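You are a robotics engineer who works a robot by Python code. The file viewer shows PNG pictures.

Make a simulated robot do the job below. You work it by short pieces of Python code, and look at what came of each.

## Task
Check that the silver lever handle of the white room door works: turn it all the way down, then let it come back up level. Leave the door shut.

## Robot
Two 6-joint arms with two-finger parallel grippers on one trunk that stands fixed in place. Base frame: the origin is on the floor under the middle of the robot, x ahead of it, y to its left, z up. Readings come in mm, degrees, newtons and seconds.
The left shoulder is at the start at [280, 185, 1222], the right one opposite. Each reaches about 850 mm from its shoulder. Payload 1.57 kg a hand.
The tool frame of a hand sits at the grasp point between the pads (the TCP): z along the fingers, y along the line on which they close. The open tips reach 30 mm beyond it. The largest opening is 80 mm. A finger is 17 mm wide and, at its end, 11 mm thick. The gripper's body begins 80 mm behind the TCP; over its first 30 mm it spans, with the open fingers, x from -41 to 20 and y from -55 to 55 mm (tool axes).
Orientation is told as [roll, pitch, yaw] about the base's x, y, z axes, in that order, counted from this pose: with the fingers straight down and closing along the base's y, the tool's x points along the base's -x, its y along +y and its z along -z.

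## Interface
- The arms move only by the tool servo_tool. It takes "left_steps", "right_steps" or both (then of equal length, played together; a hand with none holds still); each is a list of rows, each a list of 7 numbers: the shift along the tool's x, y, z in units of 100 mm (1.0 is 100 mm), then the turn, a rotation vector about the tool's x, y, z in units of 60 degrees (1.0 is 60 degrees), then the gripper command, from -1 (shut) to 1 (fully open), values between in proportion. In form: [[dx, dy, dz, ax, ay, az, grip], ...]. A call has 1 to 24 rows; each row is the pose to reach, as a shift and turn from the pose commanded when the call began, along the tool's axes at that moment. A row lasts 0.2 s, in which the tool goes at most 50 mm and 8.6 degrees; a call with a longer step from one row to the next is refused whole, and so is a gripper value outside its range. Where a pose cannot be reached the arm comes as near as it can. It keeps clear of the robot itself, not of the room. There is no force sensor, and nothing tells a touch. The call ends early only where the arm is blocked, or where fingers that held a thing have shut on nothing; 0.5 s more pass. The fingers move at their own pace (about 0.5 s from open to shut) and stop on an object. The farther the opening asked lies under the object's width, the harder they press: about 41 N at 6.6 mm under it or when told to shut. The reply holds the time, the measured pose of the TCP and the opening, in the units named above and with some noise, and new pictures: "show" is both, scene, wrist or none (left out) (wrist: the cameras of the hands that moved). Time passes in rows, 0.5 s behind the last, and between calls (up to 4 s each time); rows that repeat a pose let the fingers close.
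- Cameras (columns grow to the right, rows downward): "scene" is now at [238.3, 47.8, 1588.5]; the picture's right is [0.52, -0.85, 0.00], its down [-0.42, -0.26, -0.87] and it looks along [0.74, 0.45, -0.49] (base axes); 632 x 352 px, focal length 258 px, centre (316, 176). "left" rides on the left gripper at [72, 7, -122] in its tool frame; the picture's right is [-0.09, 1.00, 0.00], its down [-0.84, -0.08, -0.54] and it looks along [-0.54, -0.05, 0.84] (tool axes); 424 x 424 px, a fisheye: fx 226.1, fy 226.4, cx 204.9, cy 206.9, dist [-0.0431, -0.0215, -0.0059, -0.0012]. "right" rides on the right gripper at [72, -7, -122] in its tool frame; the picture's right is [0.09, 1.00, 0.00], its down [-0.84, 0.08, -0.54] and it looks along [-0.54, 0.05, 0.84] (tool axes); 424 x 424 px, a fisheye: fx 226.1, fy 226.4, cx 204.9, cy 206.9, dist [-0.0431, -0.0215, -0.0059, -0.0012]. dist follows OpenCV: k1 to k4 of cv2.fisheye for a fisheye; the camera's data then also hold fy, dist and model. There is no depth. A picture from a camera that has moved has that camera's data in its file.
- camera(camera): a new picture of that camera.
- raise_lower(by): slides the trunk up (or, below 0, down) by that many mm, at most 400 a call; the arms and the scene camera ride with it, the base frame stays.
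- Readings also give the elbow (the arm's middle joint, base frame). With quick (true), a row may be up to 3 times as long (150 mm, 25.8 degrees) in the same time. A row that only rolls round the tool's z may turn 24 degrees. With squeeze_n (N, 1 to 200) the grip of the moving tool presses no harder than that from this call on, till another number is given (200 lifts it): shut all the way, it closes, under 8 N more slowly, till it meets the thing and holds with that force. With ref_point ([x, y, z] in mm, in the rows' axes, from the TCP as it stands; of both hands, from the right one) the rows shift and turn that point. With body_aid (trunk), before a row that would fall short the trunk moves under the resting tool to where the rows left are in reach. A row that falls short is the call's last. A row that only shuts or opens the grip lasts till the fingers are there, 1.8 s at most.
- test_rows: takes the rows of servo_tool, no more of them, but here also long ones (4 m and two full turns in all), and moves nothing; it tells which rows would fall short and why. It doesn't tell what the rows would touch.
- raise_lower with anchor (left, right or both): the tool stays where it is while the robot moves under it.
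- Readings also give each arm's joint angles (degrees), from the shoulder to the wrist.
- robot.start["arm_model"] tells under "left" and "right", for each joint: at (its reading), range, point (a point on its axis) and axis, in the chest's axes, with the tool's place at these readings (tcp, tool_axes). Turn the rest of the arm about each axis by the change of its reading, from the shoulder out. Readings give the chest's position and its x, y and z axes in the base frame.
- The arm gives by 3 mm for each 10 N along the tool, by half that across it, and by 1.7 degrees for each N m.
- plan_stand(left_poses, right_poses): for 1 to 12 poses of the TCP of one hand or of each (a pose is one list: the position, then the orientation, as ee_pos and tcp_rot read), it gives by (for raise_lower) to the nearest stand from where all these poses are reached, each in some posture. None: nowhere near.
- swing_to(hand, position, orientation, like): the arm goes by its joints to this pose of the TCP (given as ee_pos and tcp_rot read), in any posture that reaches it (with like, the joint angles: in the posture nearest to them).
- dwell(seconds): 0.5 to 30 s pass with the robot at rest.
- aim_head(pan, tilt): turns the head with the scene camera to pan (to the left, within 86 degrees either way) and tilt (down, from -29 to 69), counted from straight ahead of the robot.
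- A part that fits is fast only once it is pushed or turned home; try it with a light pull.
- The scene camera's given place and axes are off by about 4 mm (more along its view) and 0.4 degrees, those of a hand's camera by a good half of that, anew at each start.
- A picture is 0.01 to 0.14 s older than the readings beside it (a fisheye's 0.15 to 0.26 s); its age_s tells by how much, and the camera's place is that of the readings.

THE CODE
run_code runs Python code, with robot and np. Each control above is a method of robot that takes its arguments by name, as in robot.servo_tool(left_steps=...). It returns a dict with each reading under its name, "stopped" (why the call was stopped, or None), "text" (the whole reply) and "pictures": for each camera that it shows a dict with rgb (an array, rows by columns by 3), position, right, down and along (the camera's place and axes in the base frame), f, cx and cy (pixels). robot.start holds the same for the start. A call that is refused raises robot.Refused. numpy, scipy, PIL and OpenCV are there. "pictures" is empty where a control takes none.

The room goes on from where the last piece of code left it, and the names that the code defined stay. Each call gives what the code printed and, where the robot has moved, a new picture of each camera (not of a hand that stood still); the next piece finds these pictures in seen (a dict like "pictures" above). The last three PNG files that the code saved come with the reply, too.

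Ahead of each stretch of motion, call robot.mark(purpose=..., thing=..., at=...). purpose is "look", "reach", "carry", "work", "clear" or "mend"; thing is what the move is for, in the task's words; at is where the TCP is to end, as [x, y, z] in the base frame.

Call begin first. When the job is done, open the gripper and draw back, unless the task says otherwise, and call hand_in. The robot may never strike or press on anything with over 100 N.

Request:
begin()

```text
The code runs in /workdir/runs/start0.
time: 0.0
left_ee_pos: [472.9, 337.4, 1261.6]
left_tcp_rot: [0.0, 0.0, 0.0]
left_finger_gap: 80.0
left_joint angles: [38.6, -13.3, 0.0, 122.6, 0.0, 70.7, -38.6]
left_elbow: [248.6, 158.7, 1549.8]
right_ee_pos: [607.8, -77.2, 1224.8]
right_tcp_rot: [0.0, 0.0, 0.0]
right_finger_gap: 80.2
right_joint angles: [-18.4, 5.6, 0.0, 110.0, 0.0, 64.3, 18.4]
right_elbow: [342.6, -164.7, 1547.1]
trunk travel left (down, up): [-817.0, 173.0]
chest position: [280.5, 1.1, 1221.5]
chest axes: [[1.0, 0.0, -0.0001], [0.0, 1.0, 0.0], [0.0001, 0.0, 1.0]]
head pan, tilt: [31.5, 29.6]
at 0 s; pictures: scene, right, left
```

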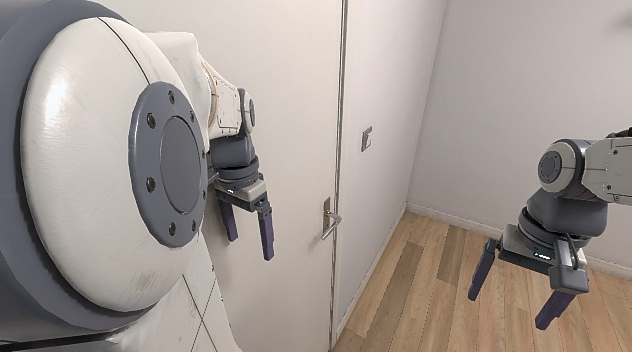

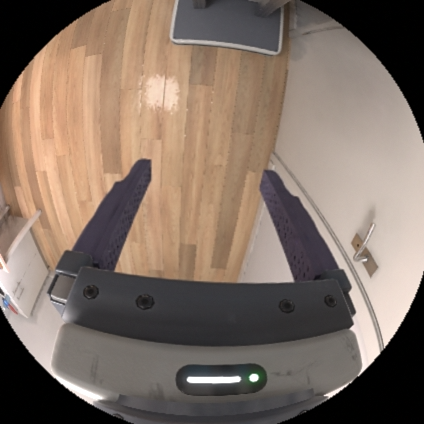

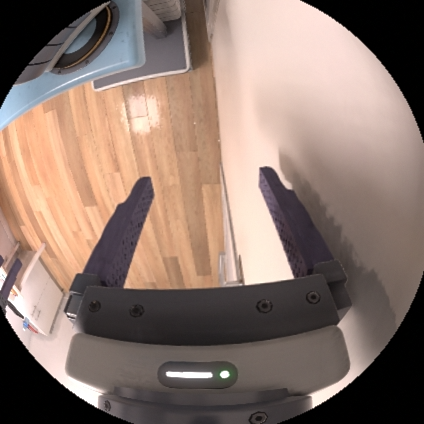

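```python
import cv2, json
from PIL import Image
S=robot.start
print(S.keys())
for k,v in S['pictures'].items():
    print(k,{a:(b if a!='rgb' else b.shape) for a,b in v.items()})
print(json.dumps(S['arm_model'],default=lambda o:np.array(o).tolist()))
def crop(p,x0,y0,x1,y1,s,name):
    im=p['rgb'][y0:y1,x0:x1]
    im=cv2.resize(im,None,fx=s,fy=s,interpolation=cv2.INTER_CUBIC)
    Image.fromarray(im).save(name)
P=S['pictures']
crop(P['scene'],300,180,370,260,12,'a.png')
crop(P['right'],330,205,400,290,12,'b.png')
crop(P['left'],190,220,270,300,12,'c.png')
```

```text
dict_keys(['stopped', 'text', 'time', 'left_ee_pos', 'left_tcp_rot', 'left_finger_gap', 'left_joint angles', 'left_elbow', 'right_ee_pos', 'right_tcp_rot', 'right_finger_gap', 'right_joint angles', 'right_elbow', 'trunk travel left (down, up)', 'chest position', 'chest axes', 'head pan, tilt', 'pictures', 'arm_model'])
scene {'position': array([ 238.3,   47.8, 1588.5]), 'right': array([ 0.5219, -0.853 ,  0.    ]), 'down': array([-0.4215, -0.2579, -0.8694]), 'along': array([ 0.7416,  0.4538, -0.4941]), 'f': 258.2, 'cx': 316.0, 'cy': 176.0, 'age_s': 0.055, 'rgb': (352, 632, 3)}
right {'position': array([ 534.5,  -83.2, 1347.9]), 'right': array([-9.170e-02,  9.958e-01,  4.000e-04]), 'down': array([0.8371, 0.0768, 0.5416]), 'along': array([ 0.5393,  0.05  , -0.8406]), 'f': 226.1, 'cx': 204.9, 'cy': 206.9, 'fy': 226.4, 'dist': array([-0.0431, -0.0215, -0.0059, -0.0012]), 'model': 'fisheye', 'age_s': 0.177, 'rgb': (424, 424, 3)}
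left {'position': array([ 399.9,  345.3, 1382.5]), 'right': array([ 9.050e-02,  9.959e-01, -9.000e-04]), 'down': array([ 0.837 , -0.0756,  0.542 ]), 'along': array([ 0.5397, -0.0498, -0.8404]), 'f': 226.1, 'cx': 204.9, 'cy': 206.9, 'fy': 226.4, 'dist': array([-0.0431, -0.0215, -0.0059, -0.0012]), 'model': 'fisheye', 'age_s': 0.203, 'rgb': (424, 424, 3)}
{"left": {"at": [38.57, -13.31, 0.0, 122.63, 0.01, 70.69, -38.57], "range": [[-112.0, 112.0], [-18.0, 155.0], [0.0, 0.0], [2.0, 147.0], [-164.0, 164.0], [-115.0, 115.0], [-172.0, 172.0]], "point": [[-0.1, 185.0, -99.9], [-0.1, 185.0, 0.1], [-17.8, 170.8, 96.1], [-32.3, 159.3, 328.1], [45.7, 221.5, 330.7], [191.9, 338.1, 265.2], [191.9, 338.1, 195.2]], "axis": [[-0.0001, 0.0, 1.0], [-0.6235, 0.7818, 0.0], [0.0, 0.0, 0.0], [-0.6235, 0.7818, 0.0], [-0.7378, -0.5885, 0.3307], [-0.6236, 0.7818, -0.0002], [-0.0002, 0.0001, 1.0]], "slides": [false, false, false, false, false, false, false], "tcp": [192.0, 338.1, 40.2], "tool_axes": [[-1.0, -0.0001, -0.0002], [-0.0001, 1.0, -0.0001], [0.0002, -0.0001, -1.0]]}, "right": {"at": [-18.36, 5.62, 0.0, 110.04, -0.01, 64.34, 18.37], "range": [[-112.0, 112.0], [-18.0, 155.0], [0.0, 0.0], [2.0, 147.0], [-164.0, 164.0], [-115.0, 115.0], [-172.0, 172.0]], "point": [[-0.1, -185.0, -99.9], [-0.1, -185.0, 0.1], [9.1, -182.0, 98.2], [63.9, -163.8, 323.7], [158.3, -132.4, 315.3], [327.8, -76.2, 229.5], [327.8, -76.2, 159.5]], "axis": [[0.0001, 0.0, -1.0], [-0.3151, 0.9491, 0.0], [0.0, 0.0, 0.0], [-0.3151, 0.9491, 0.0], [0.8555, 0.284, -0.433], [-0.3151, 0.9491, -0.0001], [0.0001, -0.0001, -1.0]], "slides": [false, false, false, false, false, false, false], "tcp": [327.8, -76.2, 4.5], "tool_axes": [[-1.0, 0.0, -0.0001], [0.0, 1.0, -0.0001], [0.0001, -0.0001, -1.0]]}}
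at 0 s; pictures: a.png, b.png, c.png
```

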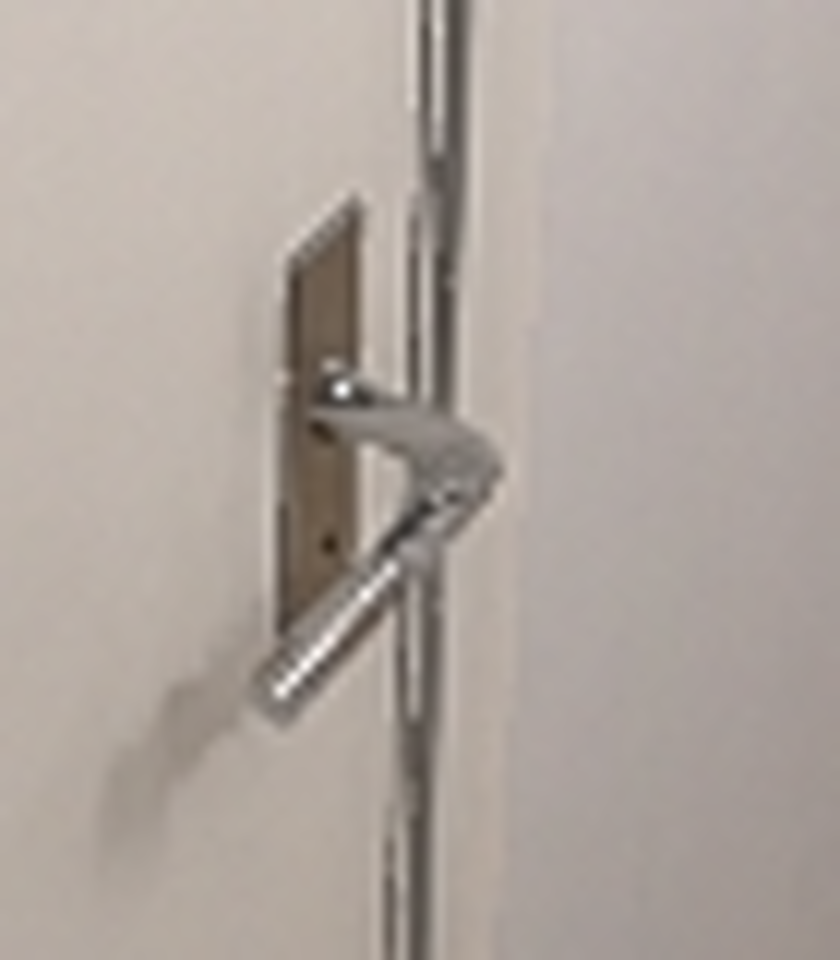

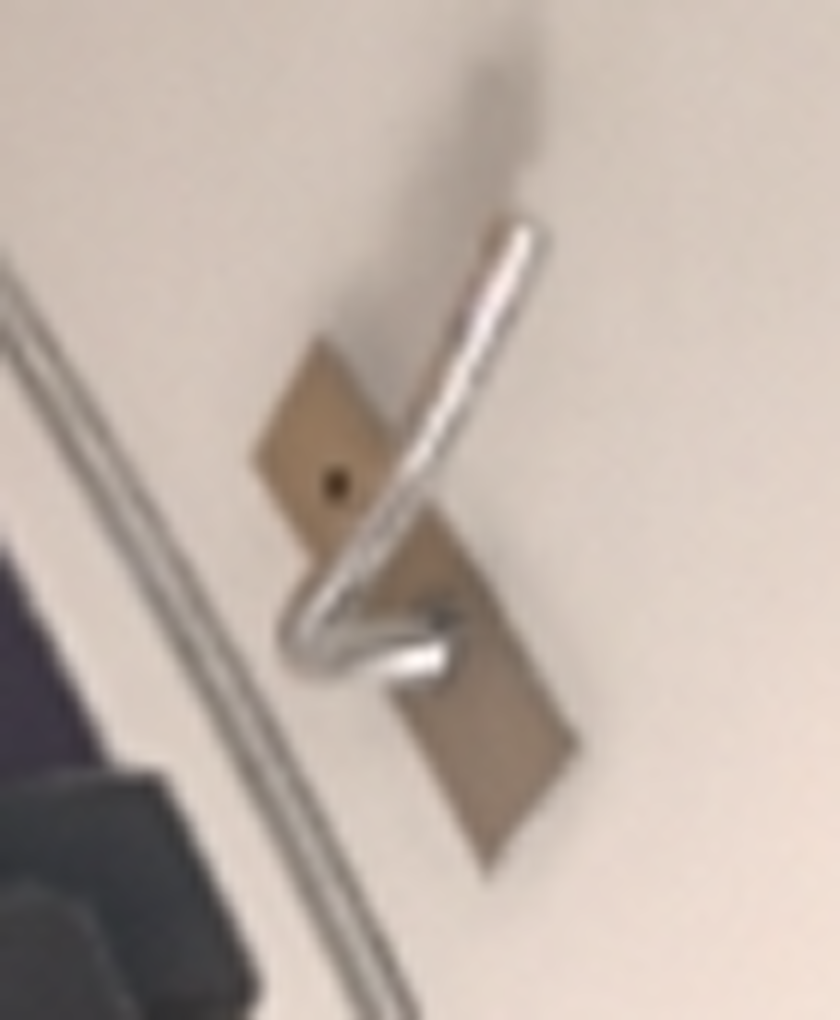

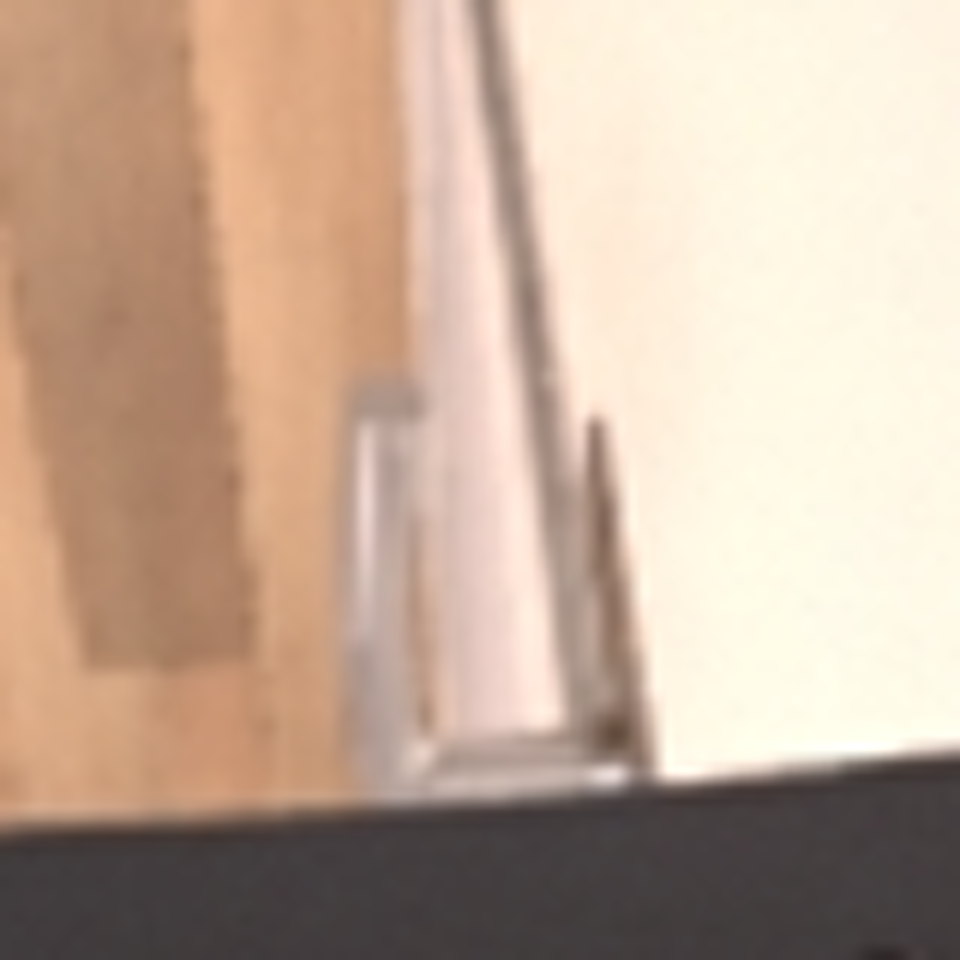

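```python
from scipy.spatial.transform import Rotation as Rot
from scipy.optimize import least_squares
np.set_printoptions(precision=1,suppress=True)
def proj(p,X):
    X=np.atleast_2d(X)-p['position']
    x=X@p['right'];y=X@p['down'];z=X@p['along']
    if p.get('model')=='fisheye':
        r=np.hypot(x,y);th=np.arctan2(r,z);k=p['dist']
        td=th*(1+k[0]*th**2+k[1]*th**4+k[2]*th**6+k[3]*th**8)
        return np.c_[p['cx']+p['f']*td*x/r,p['cy']+p['fy']*td*y/r]
    return np.c_[p['cx']+p['f']*x/z,p['cy']+p['f']*y/z]
def ray(p,u,v):
    if p.get('model')=='fisheye':
        a=(u-p['cx'])/p['f'];b=(v-p['cy'])/p['fy'];td=np.hypot(a,b);k=p['dist'];th=td
        for i in range(50): th=td/(1+k[0]*th**2+k[1]*th**4+k[2]*th**6+k[3]*th**8)
        d=np.sin(th)*(a*p['right']+b*p['down'])/td+np.cos(th)*p['along']
    else:
        d=(u-p['cx'])/p['f']*p['right']+(v-p['cy'])/p['f']*p['down']+p['along']
    return d/np.linalg.norm(d)
def tri(obs):
    A=np.zeros((3,3));b=np.zeros(3)
    for p,u,v in obs:
        d=ray(p,u,v);M=np.eye(3)-np.outer(d,d);A+=M;b+=M@p['position']
    X=np.linalg.solve(A,b)
    return X,[proj(p,X)[0]-[u,v] for p,u,v in obs]
def o(p,x0,y0,s): return lambda u,v:(p,x0+(u+.5)/s-.5,y0+(v+.5)/s-.5)
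a=o(P['scene'],300,180,12);b=o(P['right'],330,205,12);c=o(P['left'],190,220,12)
for n,ob in dict(tip=[a(275,705),b(520,222),c(385,395)],bend=[a(480,465),b(300,650),c(385,780)],root=[a(328,400),b(435,645),c(615,765)],
   tl=[a(292,265),b(582,748)],tr=[a(360,200),b(488,880)],key=[a(329,544),b(336,484)]).items():
    print(n,*tri(ob))
def floor(p,u,v):
    d=ray(p,u,v);return p['position']-d*p['position'][2]/d[2]
for uv in [(334,347),(406,210)]: print(floor(P['scene'],*uv))
for uv in [(215,80),(220,160),(222,220)]: print(floor(P['left'],*uv))
crop(P['scene'],0,0,632,352,2,'a.png');crop(P['left'],0,0,424,424,2,'b.png');crop(P['right'],0,0,424,424,2,'c.png')
```

```text
tip [ 760.6  348.3 1017.6] [array([-1.3,  1.4]), array([-0.2,  1.7]), array([-0.8,  0.6])]
bend [ 871.7  344.3 1024. ] [array([-0.8,  0.8]), array([-0.3,  1.1]), array([-0.4,  0.2])]
root [ 872.7  394.4 1025.3] [array([-0.8,  1. ]), array([-0.2,  1.1]), array([-0.3,  0.4])]
tl [ 849.8  393.  1086.2] [array([-0.5,  1.4]), array([0. , 1.9])]
tr [ 893.2  395.1 1083.5] [array([-0.4,  1. ]), array([-0. ,  1.4])]
key [868.9 388.8 974.2] [array([-0.3,  1.4]), array([0.2, 1.7])]
[978.9 379.7   0. ]
[2504.   367.6    0. ]
[408.5 403.    0. ]
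[934.6 394.4   0. ]
[1417.   381.9    0. ]
at 0 s; pictures: a.png, b.png, c.png
```

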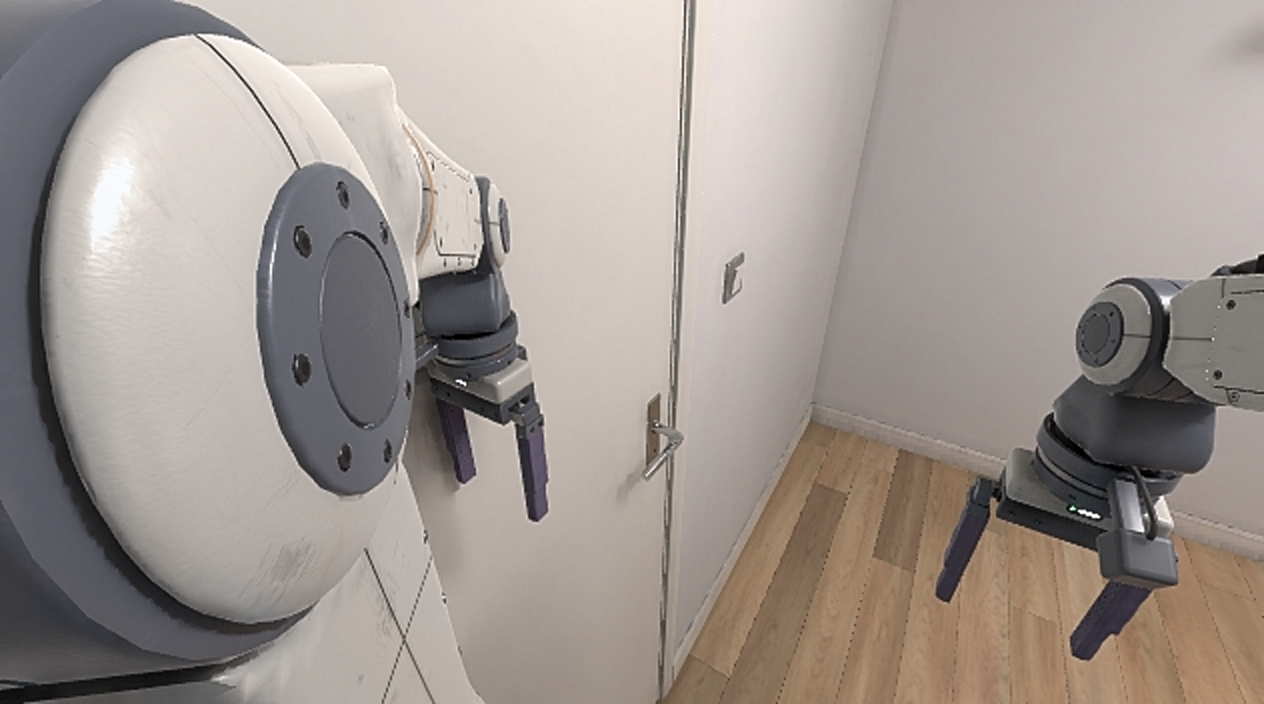

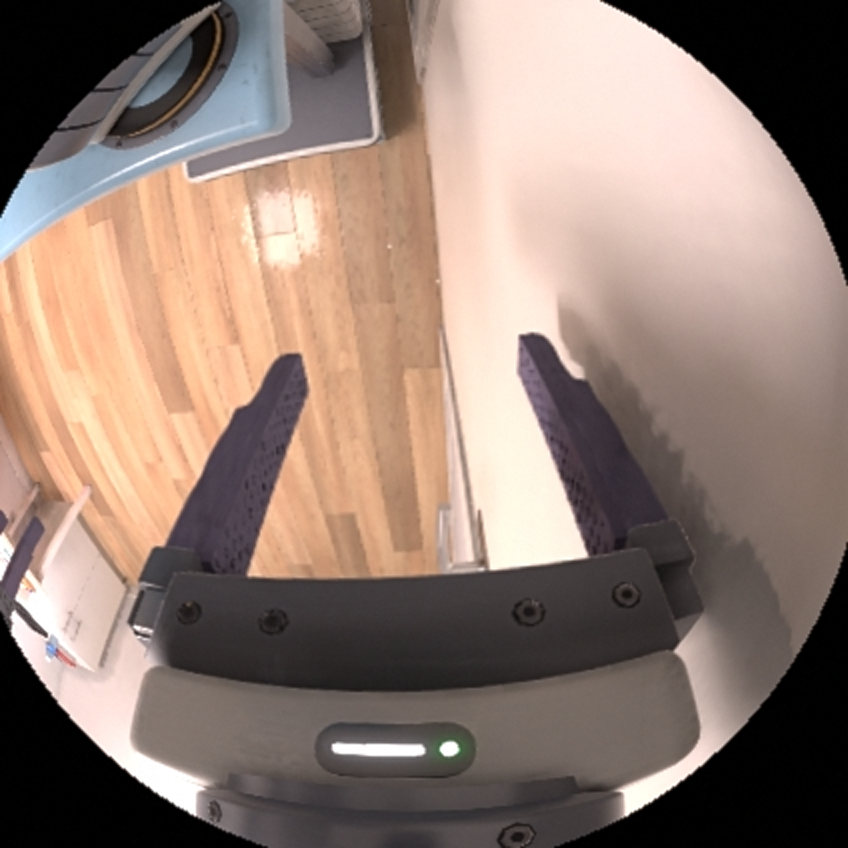

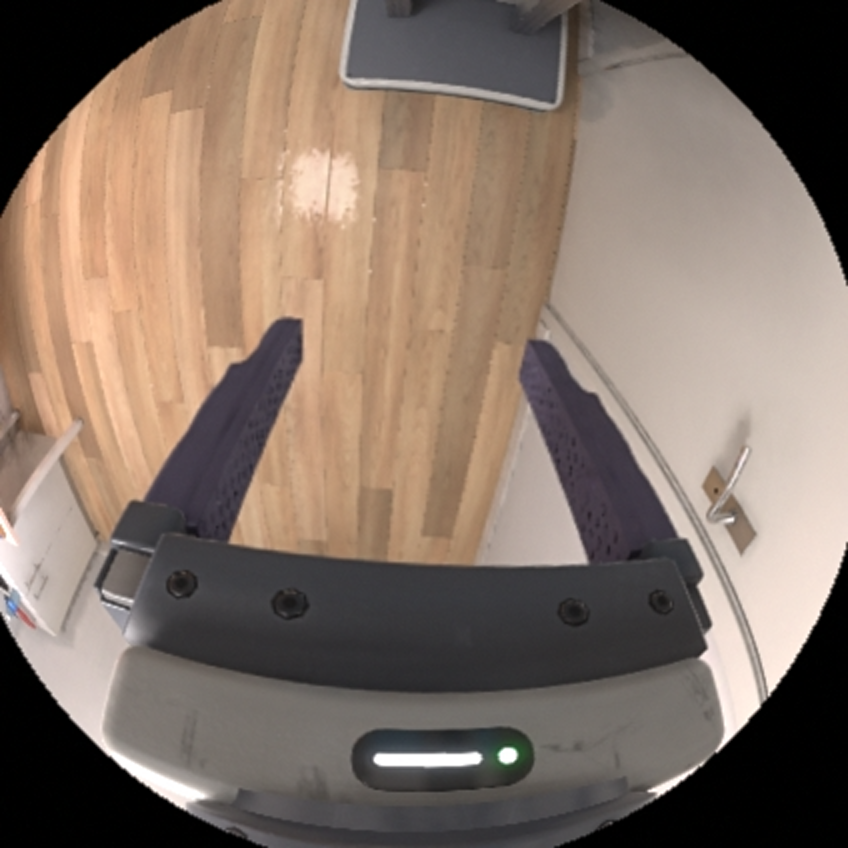

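```python
R0=np.diag([-1.,1,-1])
def Rm(rpy): return Rot.from_euler('xyz',rpy,degrees=True).as_matrix()@R0
def rpy(R): return Rot.from_matrix(R@R0.T).as_euler('xyz',degrees=True)
AM=S['arm_model']['left'];chest=np.array(S['chest position'])
def fk(q):
    R=np.eye(3);t=np.zeros(3);pts=[]
    for i in range(7):
        p=np.array(AM['point'][i]);ax=np.array(AM['axis'][i]);pts.append(R@p+t+chest)
        Ri=Rot.from_rotvec(ax*np.radians(q[i]-AM['at'][i])).as_matrix()
        t=t+R@(p-Ri@p);R=R@Ri
    return R@np.array(AM['tcp'])+t+chest,R@np.array(AM['tool_axes']).T,pts
def ik(p,R,q0):
    def f(q):
        a,b,_=fk(q);return np.r_[a-p,200*Rot.from_matrix(b@R.T).as_rotvec(),q[2]]
    r=least_squares(f,q0);return r.x,np.abs(r.fun).max()
def rows(p0,Rc,poses):
    return [list(map(float,np.r_[Rc.T@(p-p0)/100,Rot.from_matrix(Rc.T@R).as_rotvec(degrees=True)/60,g])) for p,R,g in poses]
p0=np.array(S['left_ee_pos']);Rc=Rm(S['left_tcp_rot'])
YAW=-12
Rg=Rm([90,0,YAW]);G=np.array([788,347,1022.]);pre=G-75*Rg[:,2]
N=18;poses=[]
rv=Rot.from_matrix(Rg@Rc.T).as_rotvec()
B=[p0,p0+[70,-85,-25],pre+[-50,-50,25],pre]
for i in range(1,N+1):
    t=i/N;s=t*t*(3-2*t)
    p=(1-s)**3*B[0]+3*s*(1-s)**2*B[1]+3*s*s*(1-s)*B[2]+s**3*B[3]
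    poses.append((p,Rot.from_rotvec(rv*s).as_matrix()@Rc,1-0.5*s))
C=np.array([872,346,1024.])
ext=[(G,Rg,.5)]
for th in (15,30,45,60,70):
    Q=Rot.from_rotvec([0,-np.radians(th),0]).as_matrix();ext.append((C+Q@(G-C),Q@Rg,.5))
q=np.array(AM['at']);pp=p0
for p,R,g in poses+ext:
    q,e=ik(p,R,q);pts=fk(q)[2]
    ymax=max((p+R@np.array(v))[1] for v in [(8,51,30),(-8,51,30),(8,-51,30),(20,55,-80),(-41,55,-80),(0,60,-130)])
    print(p,round(np.linalg.norm(p-pp)),q,round(e,1),pts[5],round(ymax));pp=p
print(robot.test_rows(left_steps=rows(p0,Rc,poses+ext))['text'])
```

```text
[ 474.8  335.1 1260.9] 3 [ 36.9 -13.8  -0.  123.2  -0.6  70.1 -36.8] 0.0 [ 474.4  332.  1485.9] 393
[ 480.5  328.9 1258.5] 9 [ 33.3 -14.6   0.  124.4  -2.6  68.2 -32.7] 0.0 [ 479.1  316.8 1483.1] 382
[ 490.2  319.4 1253.5] 14 [ 27.4 -15.2   0.  126.1  -6.1  65.4 -25.8] 0.0 [ 487.2  293.4 1476.9] 374
[ 504.2  308.  1244.9] 20 [ 19.6 -14.8  -0.  128.1 -11.6  62.1 -15.8] 0.0 [ 499.   263.8 1465.5] 364
[ 522.6  295.5 1232.1] 26 [ 10.7 -12.5  -0.  130.  -19.   58.7  -3. ] 0.0 [ 514.6  230.1 1447.3] 353
[ 545.3  283.  1214.7] 31 [  1.9  -7.7   0.  131.1 -28.2  56.1  11.4] 0.0 [ 534.   194.5 1421.2] 342
[ 571.5  271.6 1193.1] 36 [ -5.6  -0.4   0.  131.1 -38.1  54.8  26.3] 0.0 [ 556.4  159.1 1387.4] 331
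[ 600.3  262.  1168.3] 39 [-11.3   9.    0.  129.4 -47.8  55.3  40.1] 0.0 [ 581.   126.1 1346.6] 321
[ 630.2  254.9 1141.8] 41 [-15.2  19.4   0.  125.8 -56.2  57.8  51.5] 0.0 [ 606.6   97.4 1300.7] 313
[ 659.6  250.5 1115.3] 40 [-17.7  30.    0.  120.7 -62.8  61.9  59.7] 0.0 [ 631.7   74.1 1252.1] 306
[ 687.2  249.1 1090.5] 37 [-19.   39.9   0.  114.4 -67.9  67.   64.9] 0.0 [ 655.2   57.2 1203.6] 301
[ 711.6  250.2 1068.9] 33 [-19.4  48.9  -0.  107.7 -71.9  72.4  67.8] 0.0 [ 675.8   46.7 1157.8] 299
[ 731.9  253.6 1051.5] 27 [-19.3  56.5  -0.  101.2 -75.4  77.6  69. ] 0.0 [ 692.8   41.9 1117. ] 298
[ 747.8  258.4 1038.7] 21 [-18.7  62.8   0.   95.5 -78.6  82.4  69.4] 0.0 [ 705.9   41.8 1082.8] 299
[ 759.3  263.8 1030.1] 15 [-18.   67.6  -0.   90.9 -81.4  86.3  69.2] 0.0 [ 715.2   44.7 1056.1] 300
[ 766.8  268.8 1025.1] 10 [-17.3  70.9  -0.   87.6 -83.7  89.2  69. ] 0.0 [ 721.2   48.8 1037.2] 302
[ 771.   272.3 1022.7] 6 [-16.8  72.9   0.   85.7 -85.2  91.   68.8] 0.0 [ 724.5   52.2 1025.8] 304
[ 772.4  273.6 1022. ] 2 [-16.6  73.6   0.   85.1 -85.7  91.7  68.7] 0.0 [ 725.5   53.6 1022. ] 305
[ 788.  347. 1022.] 75 [ -7.3  73.6   0.   85.  -94.4  88.3  68.7] 0.0 [ 741.1  126.9 1022. ] 378
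[ 791.4  347.  1000.3] 22 [ -7.2  79.6  -0.   78.9 -95.2  91.3  83.2] 0.0 [746.1 126.9 988.2] 378
[800.3 347.  980.3] 22 [ -7.   86.3  -0.   69.3 -95.6  94.   95. ] 0.0 [759.7 126.9 956.8] 378
[814.  347.  963.2] 22 [ -6.7  94.1   0.   55.4 -95.9  96.4 103.6] 0.0 [780.9 126.9 930. ] 378
[831.7 347.  950.3] 22 [ -6.4 105.6   0.   31.6 -96.9  97.8 106.1] 0.0 [808.3 126.9 909.7] 378
[845.1 347.  944.4] 15 [ -6.2 114.1   0.   13.1 -98.   96.4 105.9] 6.1 [816.6 127.4 907.5] 378
left hand would fall short: row 24 (row 24: the arm is stretched; short by 9.0 mm and 5.0 degrees; the last pose is in reach with the trunk moved by -150.0 mm; with body_aid the robot looks for a place from which the rows are in reach)
at 0 s; pictures: scene
```

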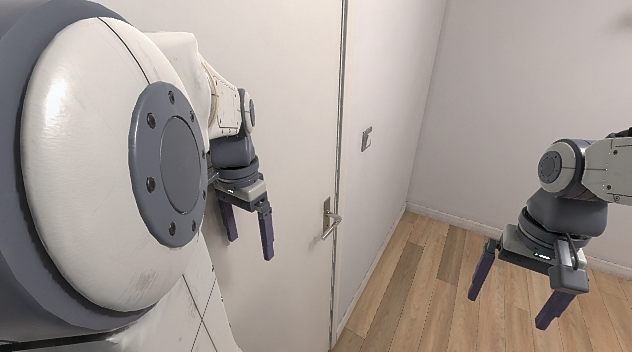

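```python
B=[p0,p0+[70,-85,-25],pre+[-45,-35,25],pre];poses=[]
for i in range(1,N+1):
    t=i/N;s=t*t*(3-2*t)
    p=(1-s)**3*B[0]+3*s*(1-s)**2*B[1]+3*s*s*(1-s)*B[2]+s**3*B[3]
    poses.append((p,Rot.from_rotvec(rv*s).as_matrix()@Rc,1-0.5*s))
cmd=[p0,Rc]
def go(poses,**k):
    r=robot.servo_tool(left_steps=rows(cmd[0],cmd[1],poses),**k)
    cmd[0],cmd[1]=poses[-1][0].copy(),poses[-1][1].copy()
    print(r['text']);print('stopped',r['stopped'],'cmd',cmd[0],rpy(cmd[1]))
    return r
robot.mark(purpose="reach",thing="silver lever handle of the white room door",at=[float(v) for v in pre])
r1=go(poses)
```

```text
time: 4.2
left_ee_pos: [770.6, 275.0, 1023.0]
left_tcp_rot: [90.1, 0.0, -12.1]
left_finger_gap: 60.9
left_joint angles: [-16.4, 73.4, 0.0, 85.6, -86.0, 91.6, 69.0]
left_elbow: [595.4, 92.5, 1282.1]
right_ee_pos: [607.9, -77.2, 1224.7]
right_tcp_rot: [0.0, 0.0, 0.0]
right_finger_gap: 80.2
right_joint angles: [-18.4, 5.6, 0.0, 110.0, 0.0, 64.3, 18.4]
right_elbow: [345.1, -163.1, 1545.8]
left joints allow a turn about the tool's z of: [240.0, -100.0]
trunk travel left (down, up): [-817.0, 173.0]
chest position: [280.5, 1.1, 1221.5]
chest axes: [[1.0, 0.0, -0.0001], [0.0, 1.0, 0.0], [0.0001, 0.0, 1.0]]
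head pan, tilt: [31.5, 29.6]
stopped None cmd [ 772.4  273.6 1022. ] [ 90.   0. -12.]
at 4 s; pictures: scene, left
```

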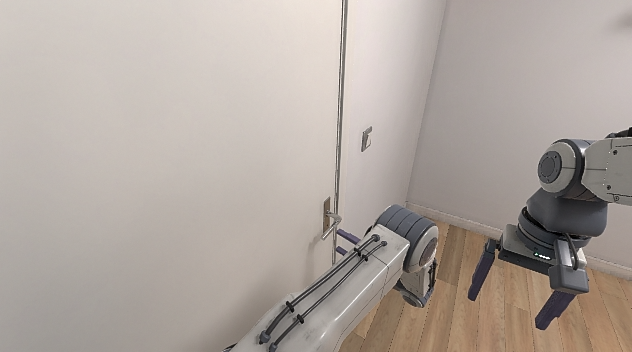

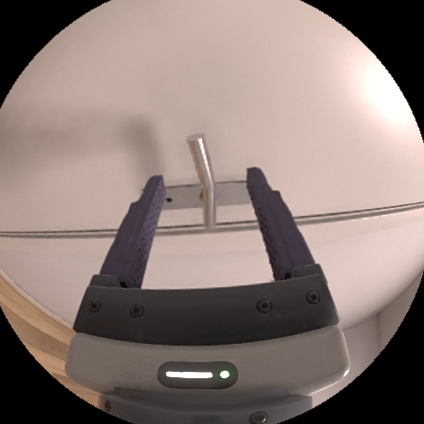

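```python
P1=dict(seen)
print({a:b for a,b in P1['left'].items() if a!='rgb'})
crop(P1['left'],150,120,270,245,8,'a.png')
crop(P1['scene'],300,180,370,260,12,'b.png')
for X in [[760.6,348.3,1017.6],[871.7,344.3,1024],[872.7,394.4,1025.3],[868.9,388.8,974.2]]:
    print((proj(P1['left'],X)[0]-[150,120]+.5)*8)
```

```text
{'position': array([ 675.5,  172. , 1030.2]), 'right': array([ 0.1, -0. ,  1. ]), 'down': array([ 0.7, -0.7, -0.1]), 'along': array([ 0.7,  0.7, -0.1]), 'f': 226.1, 'cx': 204.9, 'cy': 206.9, 'fy': 226.4, 'dist': array([-0., -0., -0., -0.]), 'model': 'fisheye', 'age_s': 0.199}
[365.4 109.3]
[501.8 821.5]
[496.7 595.3]
[183.9 627.6]
at 4 s; pictures: a.png, b.png
```

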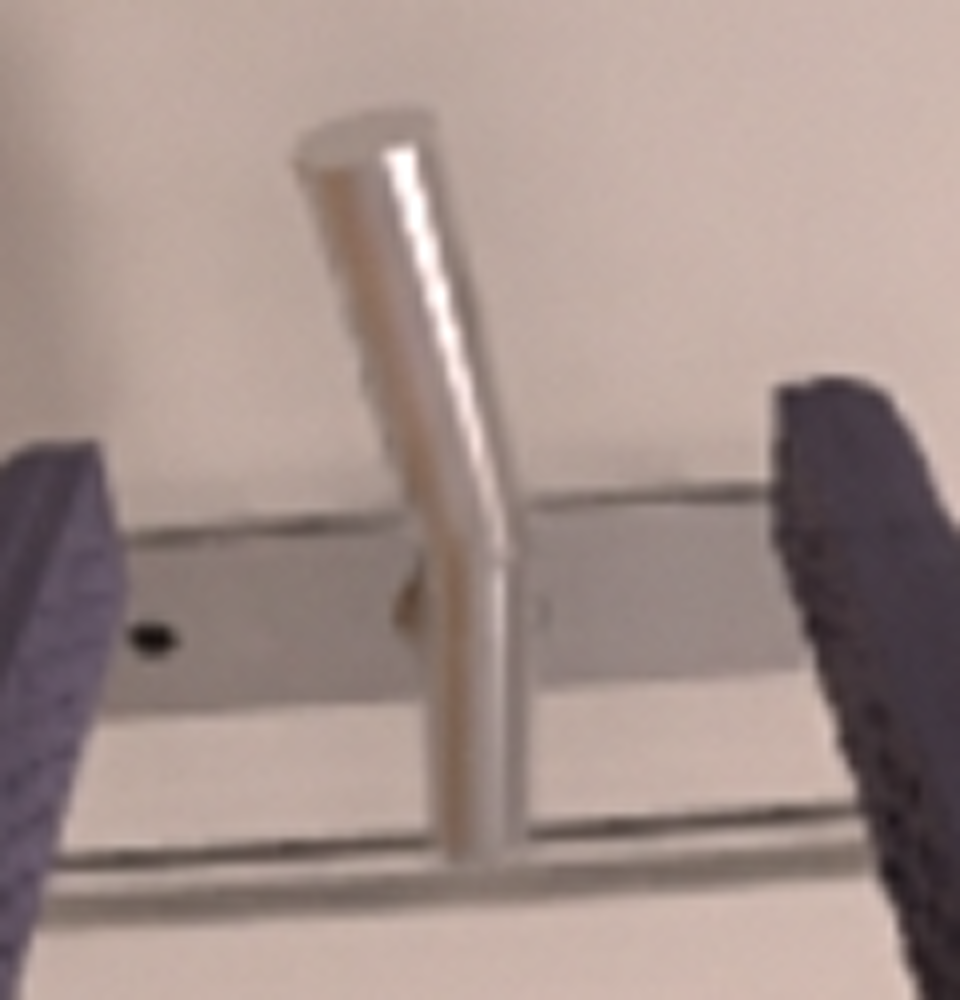

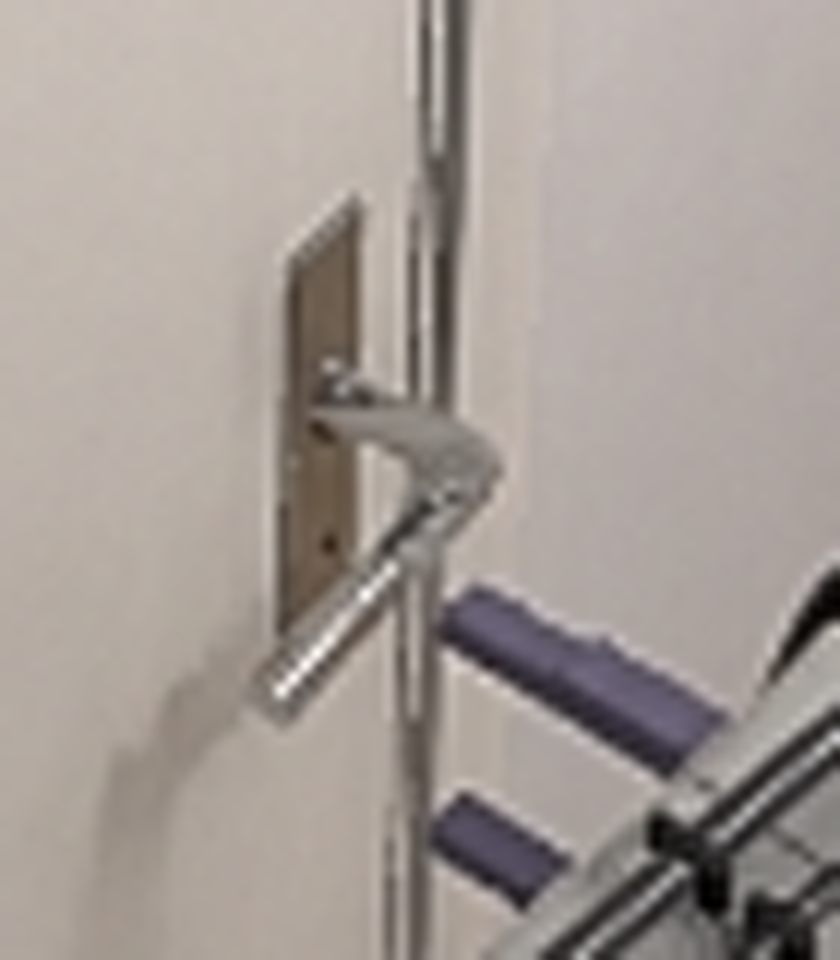

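```python
d=o(P1['left'],150,120,8)
OB=dict(tip=[a(275,705),b(520,222),c(385,395),d(366,140)],bend=[a(480,465),b(300,650),c(385,780),d(484,835)],root=[a(328,400),b(435,645),c(615,765),d(474,607)],key=[a(329,544),b(336,484),d(152,638)])
for n,ob in OB.items(): print(n,*tri(ob)); print('   left only',tri(ob[2:])[0] if len(ob)==4 else '')
def ony(ob,y):
    p,u,v=ob;dd=ray(p,u,v);return p['position']+dd*(y-p['position'][1])/dd[1]
for uv in [(366,140),(296,160),(438,120),(474,555),(425,560),(524,550),(484,835),(438,835),(528,830)]: print(uv,ony(d(*uv),346))
for uv in [(130,545),(770,497),(110,715),(805,668),(474,607),(152,638)]: print(uv,ony(d(*uv),394))
# door bottom line
crop(P['left'],195,30,245,180,6,'a.png');crop(P['right'],255,40,305,170,7,'b.png')
```

```text
tip [ 762.1  348.5 1016.9] [array([-1.1,  1.2]), array([-0.5,  2.1]), array([-0.7,  0.8]), array([-0.8, -2.4])]
   left only [ 763.4  349.6 1015.9]
bend [ 873.7  344.9 1022.2] [array([-0.8,  0.8]), array([-0.7,  1.2]), array([-0.2,  0.1]), array([ 0.7, -0.9])]
   left only [ 875.3  345.3 1021. ]
root [ 875.2  395.6 1022.8] [array([-0.7,  1.1]), array([-0.7,  1.2]), array([0. , 0.2]), array([ 1. , -0.6])]
   left only [ 876.   395.6 1021.4]
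key [873.5 392.7 968.9] [array([-0.6,  1.4]), array([-0.4,  1.7]), array([ 1. , -0.4])]
   left only 
(366, 140) [ 763.3  346.  1017.5]
(296, 160) [ 764.8  346.  1009.7]
(438, 120) [ 761.7  346.  1025.3]
(474, 555) [ 822.8  346.  1024.1]
(425, 560) [ 822.9  346.  1017.9]
(524, 550) [ 822.7  346.  1030.4]
(484, 835) [ 876.4  346.  1021.2]
(438, 835) [ 875.6  346.  1014.5]
(528, 830) [ 876.1  346.  1027.7]
(130, 545) [854.9 394.  967.6]
(770, 497) [ 856.2  394.  1070.3]
(110, 715) [892.6 394.  955.9]
(805, 668) [ 894.9  394.  1077.6]
(474, 607) [ 874.6  394.  1021.5]
(152, 638) [875.4 394.  967.1]
at 4 s; pictures: a.png, b.png
```

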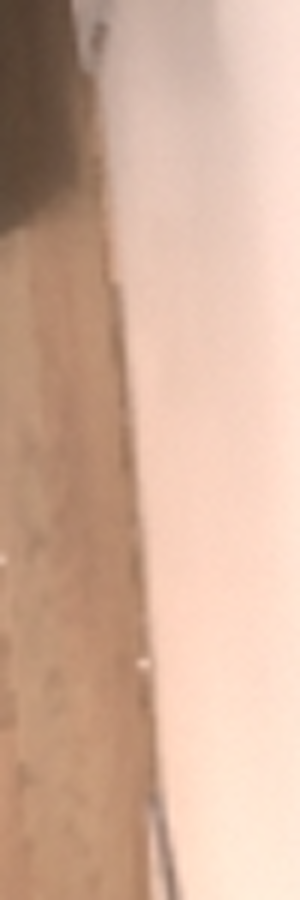

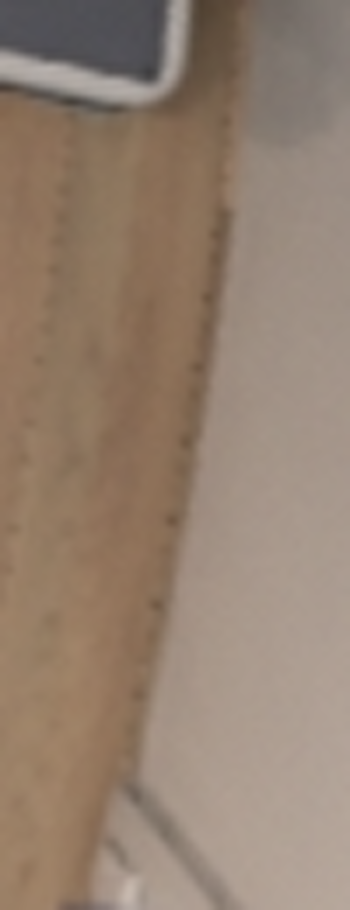

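```python
e=o(P['left'],195,30,6);f_=o(P['right'],255,40,7)
for ob in [e(105,180),e(130,450),e(160,780),f_(240,150),f_(200,450),f_(135,775)]: print(floor(*ob))
def Ry(th): return Rot.from_rotvec([0,-np.radians(th),0]).as_matrix()
G=np.array([791,347.,1019.8]);Rg2=Ry(6)@Rg
poses=[]
for i in range(1,7):
    t=i/6;s=t*t*(3-2*t)
    poses.append((pre+(G-pre)*s,Ry(6*s)@Rg,0.5-0.4*s))
robot.mark(purpose="reach",thing="silver lever handle of the white room door",at=[float(v) for v in G])
r2=go(poses)
```

```text
[273.6 397.7   0. ]
[566.2 397.4   0. ]
[932.3 402.7   0. ]
[317.1 403.5   0. ]
[611.8 403.9   0. ]
[927.2 399.7   0. ]
time: 5.8
left_ee_pos: [790.7, 348.7, 1020.8]
left_tcp_rot: [91.1, -5.8, -11.8]
left_finger_gap: 44.9
left_joint angles: [-7.0, 74.8, 0.0, 83.4, -94.7, 89.3, 74.2]
left_elbow: [602.7, 145.3, 1270.7]
right_ee_pos: [607.9, -77.2, 1224.7]
right_tcp_rot: [0.0, 0.0, 0.0]
right_finger_gap: 80.2
right_joint angles: [-18.4, 5.6, 0.0, 110.0, 0.0, 64.3, 18.4]
right_elbow: [343.0, -162.8, 1545.9]
left joints allow a turn about the tool's z of: [240.0, -90.0]
trunk travel left (down, up): [-817.0, 173.0]
chest position: [280.5, 1.1, 1221.5]
chest axes: [[1.0, -0.0001, -0.0001], [0.0001, 1.0, 0.0], [0.0001, 0.0, 1.0]]
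head pan, tilt: [31.5, 29.6]
stopped None cmd [ 791.   347.  1019.8] [ 91.3  -5.9 -12.1]
at 6 s; pictures: scene, left
```

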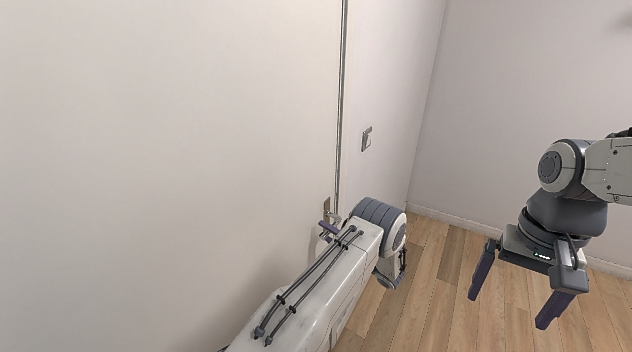

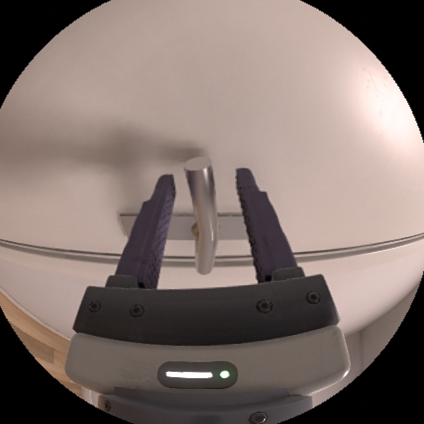

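```python
P2=dict(seen)
crop(P2['left'],150,150,270,280,8,'a.png')
for X in [[763.4,349.6,1015.9],[875.3,345.3,1021],[876,395.6,1021.4],r2['left_ee_pos']]:
    print((proj(P2['left'],X)[0]-[150,150]+.5)*8)
print(tri([c(385,395),d(366,140),(P2['left'],197,163)]))
```

```text
[388.1 102.9]
[440.4 970.3]
[437.1 637.7]
[451.7 399.8]
(array([ 763.6,  349.6, 1015.6]), [array([-0.2,  0.8]), array([-2. , -1.3]), array([ 0.5, -0.3])])
at 6 s; pictures: a.png
```

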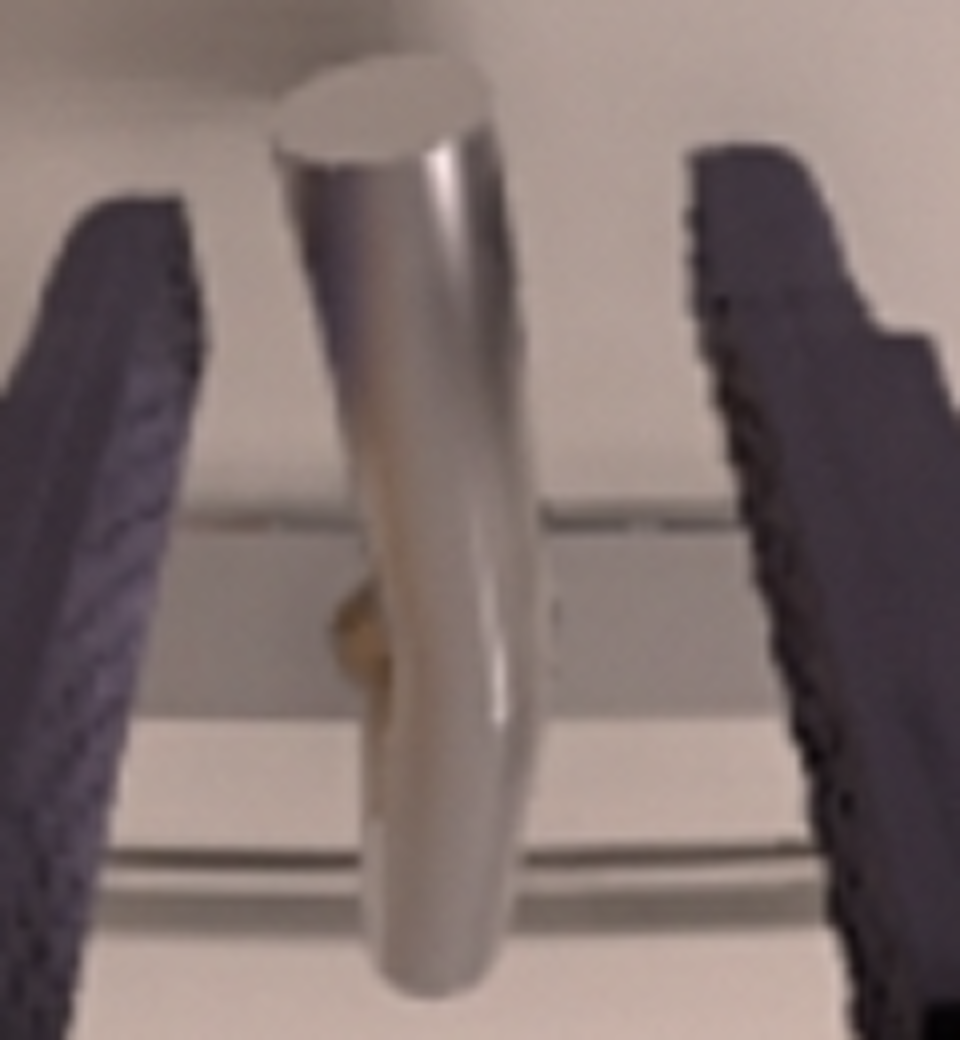

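```python
r3=go([(G,Rg2,-1)])
```

```text
time: 6.3
left_ee_pos: [790.1, 348.9, 1020.1]
left_tcp_rot: [91.1, -6.5, -11.9]
left_finger_gap: 15.8
left_joint angles: [-7.0, 74.9, 0.0, 83.3, -94.7, 89.3, 74.7]
left_elbow: [603.2, 147.7, 1273.1]
right_ee_pos: [608.0, -77.2, 1224.7]
right_tcp_rot: [0.0, 0.0, 0.0]
right_finger_gap: 80.2
right_joint angles: [-18.4, 5.6, 0.0, 110.0, 0.0, 64.3, 18.4]
right_elbow: [343.5, -163.1, 1543.3]
left joints allow a turn about the tool's z of: [240.0, -90.0]
trunk travel left (down, up): [-817.0, 173.0]
chest position: [280.5, 1.1, 1221.4]
chest axes: [[1.0, 0.0, -0.0001], [0.0, 1.0, 0.0], [0.0001, 0.0, 1.0]]
head pan, tilt: [31.5, 29.6]
stopped None cmd [ 791.   347.  1019.8] [ 91.3  -5.9 -12.1]
at 6 s; pictures: scene, left
```

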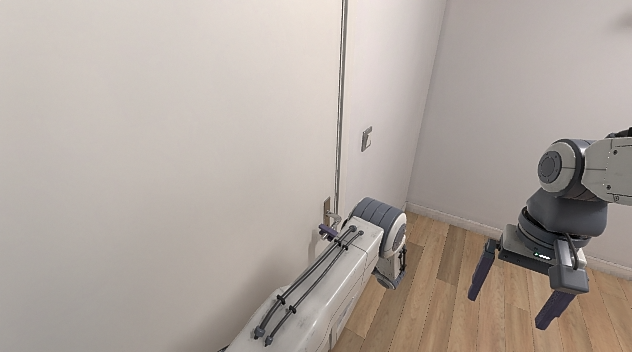

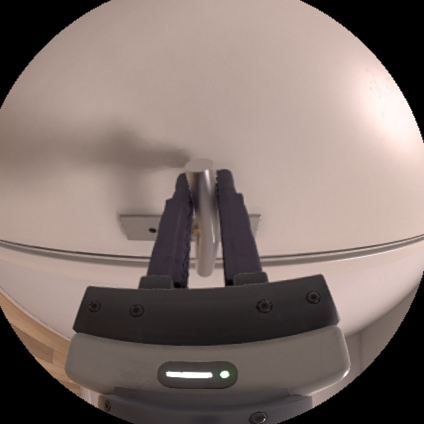

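```python
P3=dict(seen)
C=np.array([876,347,1020.5]);off=np.array([-0.6,1.7,0.7])
def arc(th): return (C+Ry(th)@(G-C),Ry(th)@Rg2,-1)
def rep(r,th):
    p,R,_=arc(th);m=np.array(r['left_ee_pos'])-off
    err=Ry(th).T@(m-p);v=m-C;v0=G-C
    print('cmd',th,'pos angle %.1f'%np.degrees(np.arctan2(-v[2],-v[0])-np.arctan2(-v0[2],-v0[0])),'err(in,y,lag)',err,'rot',Rot.from_matrix(Rm(r['left_tcp_rot'])@Rg2.T).as_rotvec(degrees=True),'roterr tool',Rot.from_matrix(R.T@Rm(r['left_tcp_rot'])).as_rotvec(degrees=True),'gap',r['left_finger_gap'])
robot.mark(purpose="work",thing="silver lever handle: turn it all the way down",at=[float(v) for v in arc(24)[0]])
r4=go([arc(t) for t in (1.5,4.5,8.5,12.5,16.5,20,22.5,24)]);rep(r4,24)
```

```text
time: 8.3
left_ee_pos: [796.4, 347.4, 986.8]
left_tcp_rot: [96.5, -29.2, -13.3]
left_finger_gap: 15.5
left_joint angles: [-6.9, 84.7, 0.0, 71.6, -95.3, 93.9, 95.6]
left_elbow: [606.8, 145.6, 1215.5]
right_ee_pos: [607.7, -77.2, 1224.8]
right_tcp_rot: [0.0, 0.0, 0.0]
right_finger_gap: 80.2
right_joint angles: [-18.4, 5.6, 0.0, 110.0, 0.0, 64.3, 18.4]
right_elbow: [341.0, -162.5, 1546.3]
left joints allow a turn about the tool's z of: [260.0, -70.0]
trunk travel left (down, up): [-817.0, 173.0]
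chest position: [280.2, 1.1, 1221.5]
chest axes: [[1.0, 0.0001, 0.0001], [-0.0001, 1.0, 0.0], [-0.0001, 0.0, 1.0]]
head pan, tilt: [31.5, 29.6]
stopped None cmd [798.6 347.  985.3] [ 96.8 -29.3 -13.8]
cmd 24 pos angle 23.1 err(in,y,lag) [-1.2 -1.3  1.4] rot [ -0.2 -23.9   0.4] roterr tool [0.1 0.4 0.1] gap 15.5
at 8 s; pictures: scene, left
```

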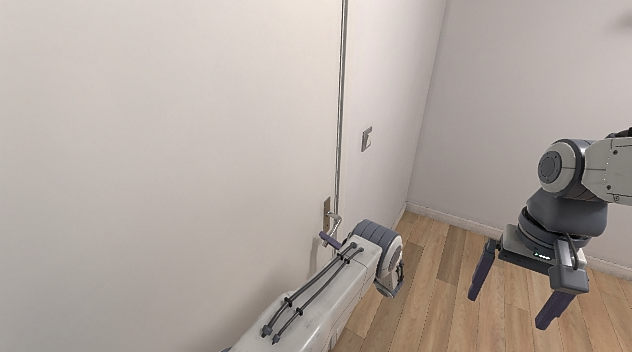

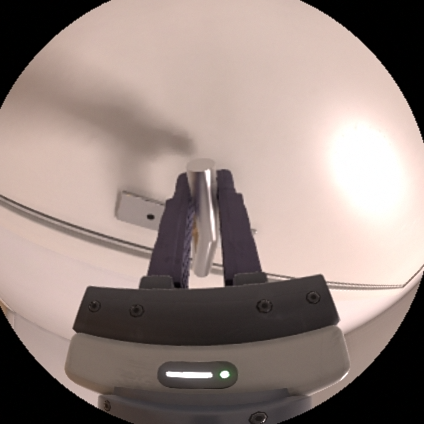

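```python
import io,contextlib
P4=dict(seen)
def lag(r,th): return (Ry(th).T@(np.array(r['left_ee_pos'])-off-arc(th)[0]))
th=24;log=[(24,r4)]
robot.mark(purpose="work",thing="silver lever handle: turn it all the way down",at=[float(v) for v in arc(45)[0]])
while th<55:
    with contextlib.redirect_stdout(io.StringIO()): r=go([arc(th+4.5)])
    th+=4.5;rep(r,th);log.append((th,r));E=lag(r,th)
    if r['stopped'] or E[2]>3.2 or abs(E[1])>4 or abs(r['left_finger_gap']-15.6)>1.5: break
print(r['text'])
```

```text
cmd 28.5 pos angle 27.6 err(in,y,lag) [-2.1 -1.8  1.3] rot [ -0.4 -28.3   0.2] roterr tool [0.3 0.3 0.2] gap 15.5
cmd 33.0 pos angle 32.0 err(in,y,lag) [-2.3  0.4  1.5] rot [ -0.2 -32.8   0.4] roterr tool [0.1 0.4 0.2] gap 15.5
cmd 37.5 pos angle 36.6 err(in,y,lag) [-2.2 -0.9  1.4] rot [ -0.3 -37.3   0.4] roterr tool [0.1 0.4 0.2] gap 15.5
cmd 42.0 pos angle 40.9 err(in,y,lag) [-2.8 -1.2  1.7] rot [ -0.3 -41.9   0.4] roterr tool [0.1 0.5 0.1] gap 15.5
cmd 46.5 pos angle 41.2 err(in,y,lag) [-0.5 -0.8  8. ] rot [  0.6 -44.8   0.4] roterr tool [-0.3  0.   1.8] gap 16.1
time: 11.7
left_ee_pos: [811.3, 347.9, 964.2]
left_tcp_rot: [104.9, -49.2, -18.5]
left_finger_gap: 16.1
left_joint angles: [-6.4, 95.9, 0.0, 52.1, -95.7, 97.9, 107.7]
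left_elbow: [599.2, 150.8, 1153.8]
right_ee_pos: [607.0, -75.6, 1226.7]
right_tcp_rot: [0.0, -0.1, 0.0]
right_finger_gap: 80.2
right_joint angles: [-18.4, 5.7, 0.0, 110.1, 0.0, 64.2, 18.4]
right_elbow: [341.0, -162.5, 1546.3]
left joints allow a turn about the tool's z of: [280.0, -60.0]
trunk travel left (down, up): [-817.0, 173.0]
chest position: [279.4, -0.8, 1222.5]
chest axes: [[1.0, 0.0003, 0.0011], [-0.0003, 1.0, 0.0003], [-0.0011, -0.0003, 1.0]]
head pan, tilt: [31.5, 29.6]
at 12 s; pictures: scene, left
```

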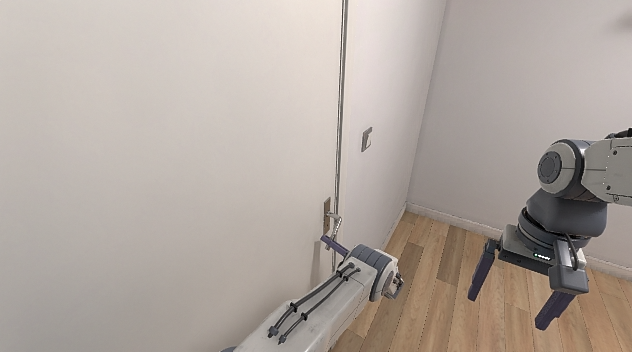

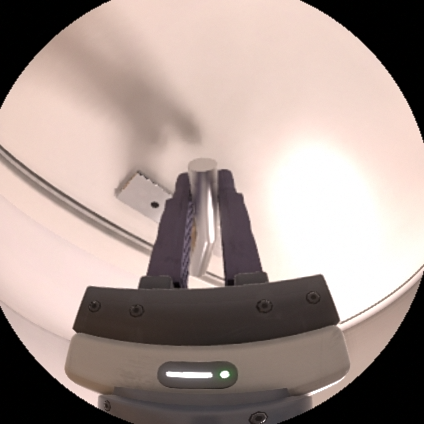

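```python
robot.mark(purpose="work",thing="silver lever handle: let it come back up level",at=[float(v) for v in G])
r5=go([arc(t) for t in (44,40,35,30,25,20,15,10,6,3,1,0)]);rep(r5,0)
```

```text
time: 14.3
left_ee_pos: [790.7, 347.2, 1019.2]
left_tcp_rot: [91.7, -7.6, -12.2]
left_finger_gap: 15.5
left_joint angles: [-7.1, 75.2, 0.0, 83.3, -95.2, 89.8, 76.1]
left_elbow: [602.3, 144.2, 1271.4]
right_ee_pos: [608.9, -76.9, 1225.7]
right_tcp_rot: [0.0, 0.0, 0.0]
right_finger_gap: 80.2
right_joint angles: [-18.4, 5.6, 0.0, 110.0, 0.0, 64.3, 18.4]
right_elbow: [347.2, -164.8, 1543.9]
left joints allow a turn about the tool's z of: [240.0, -90.0]
trunk travel left (down, up): [-817.0, 173.0]
chest position: [280.2, -1.0, 1221.4]
chest axes: [[1.0, -0.0001, 0.0], [0.0001, 1.0, 0.0], [0.0, 0.0, 1.0]]
head pan, tilt: [31.5, 29.6]
stopped None cmd [ 791.   347.  1019.8] [ 91.3  -5.9 -12.1]
cmd 0 pos angle 0.9 err(in,y,lag) [ 0.3 -1.5 -1.3] rot [ 0.1 -1.8 -0.1] roterr tool [-0.4 -0.1 -1.7] gap 15.5
at 14 s; pictures: scene, left
```

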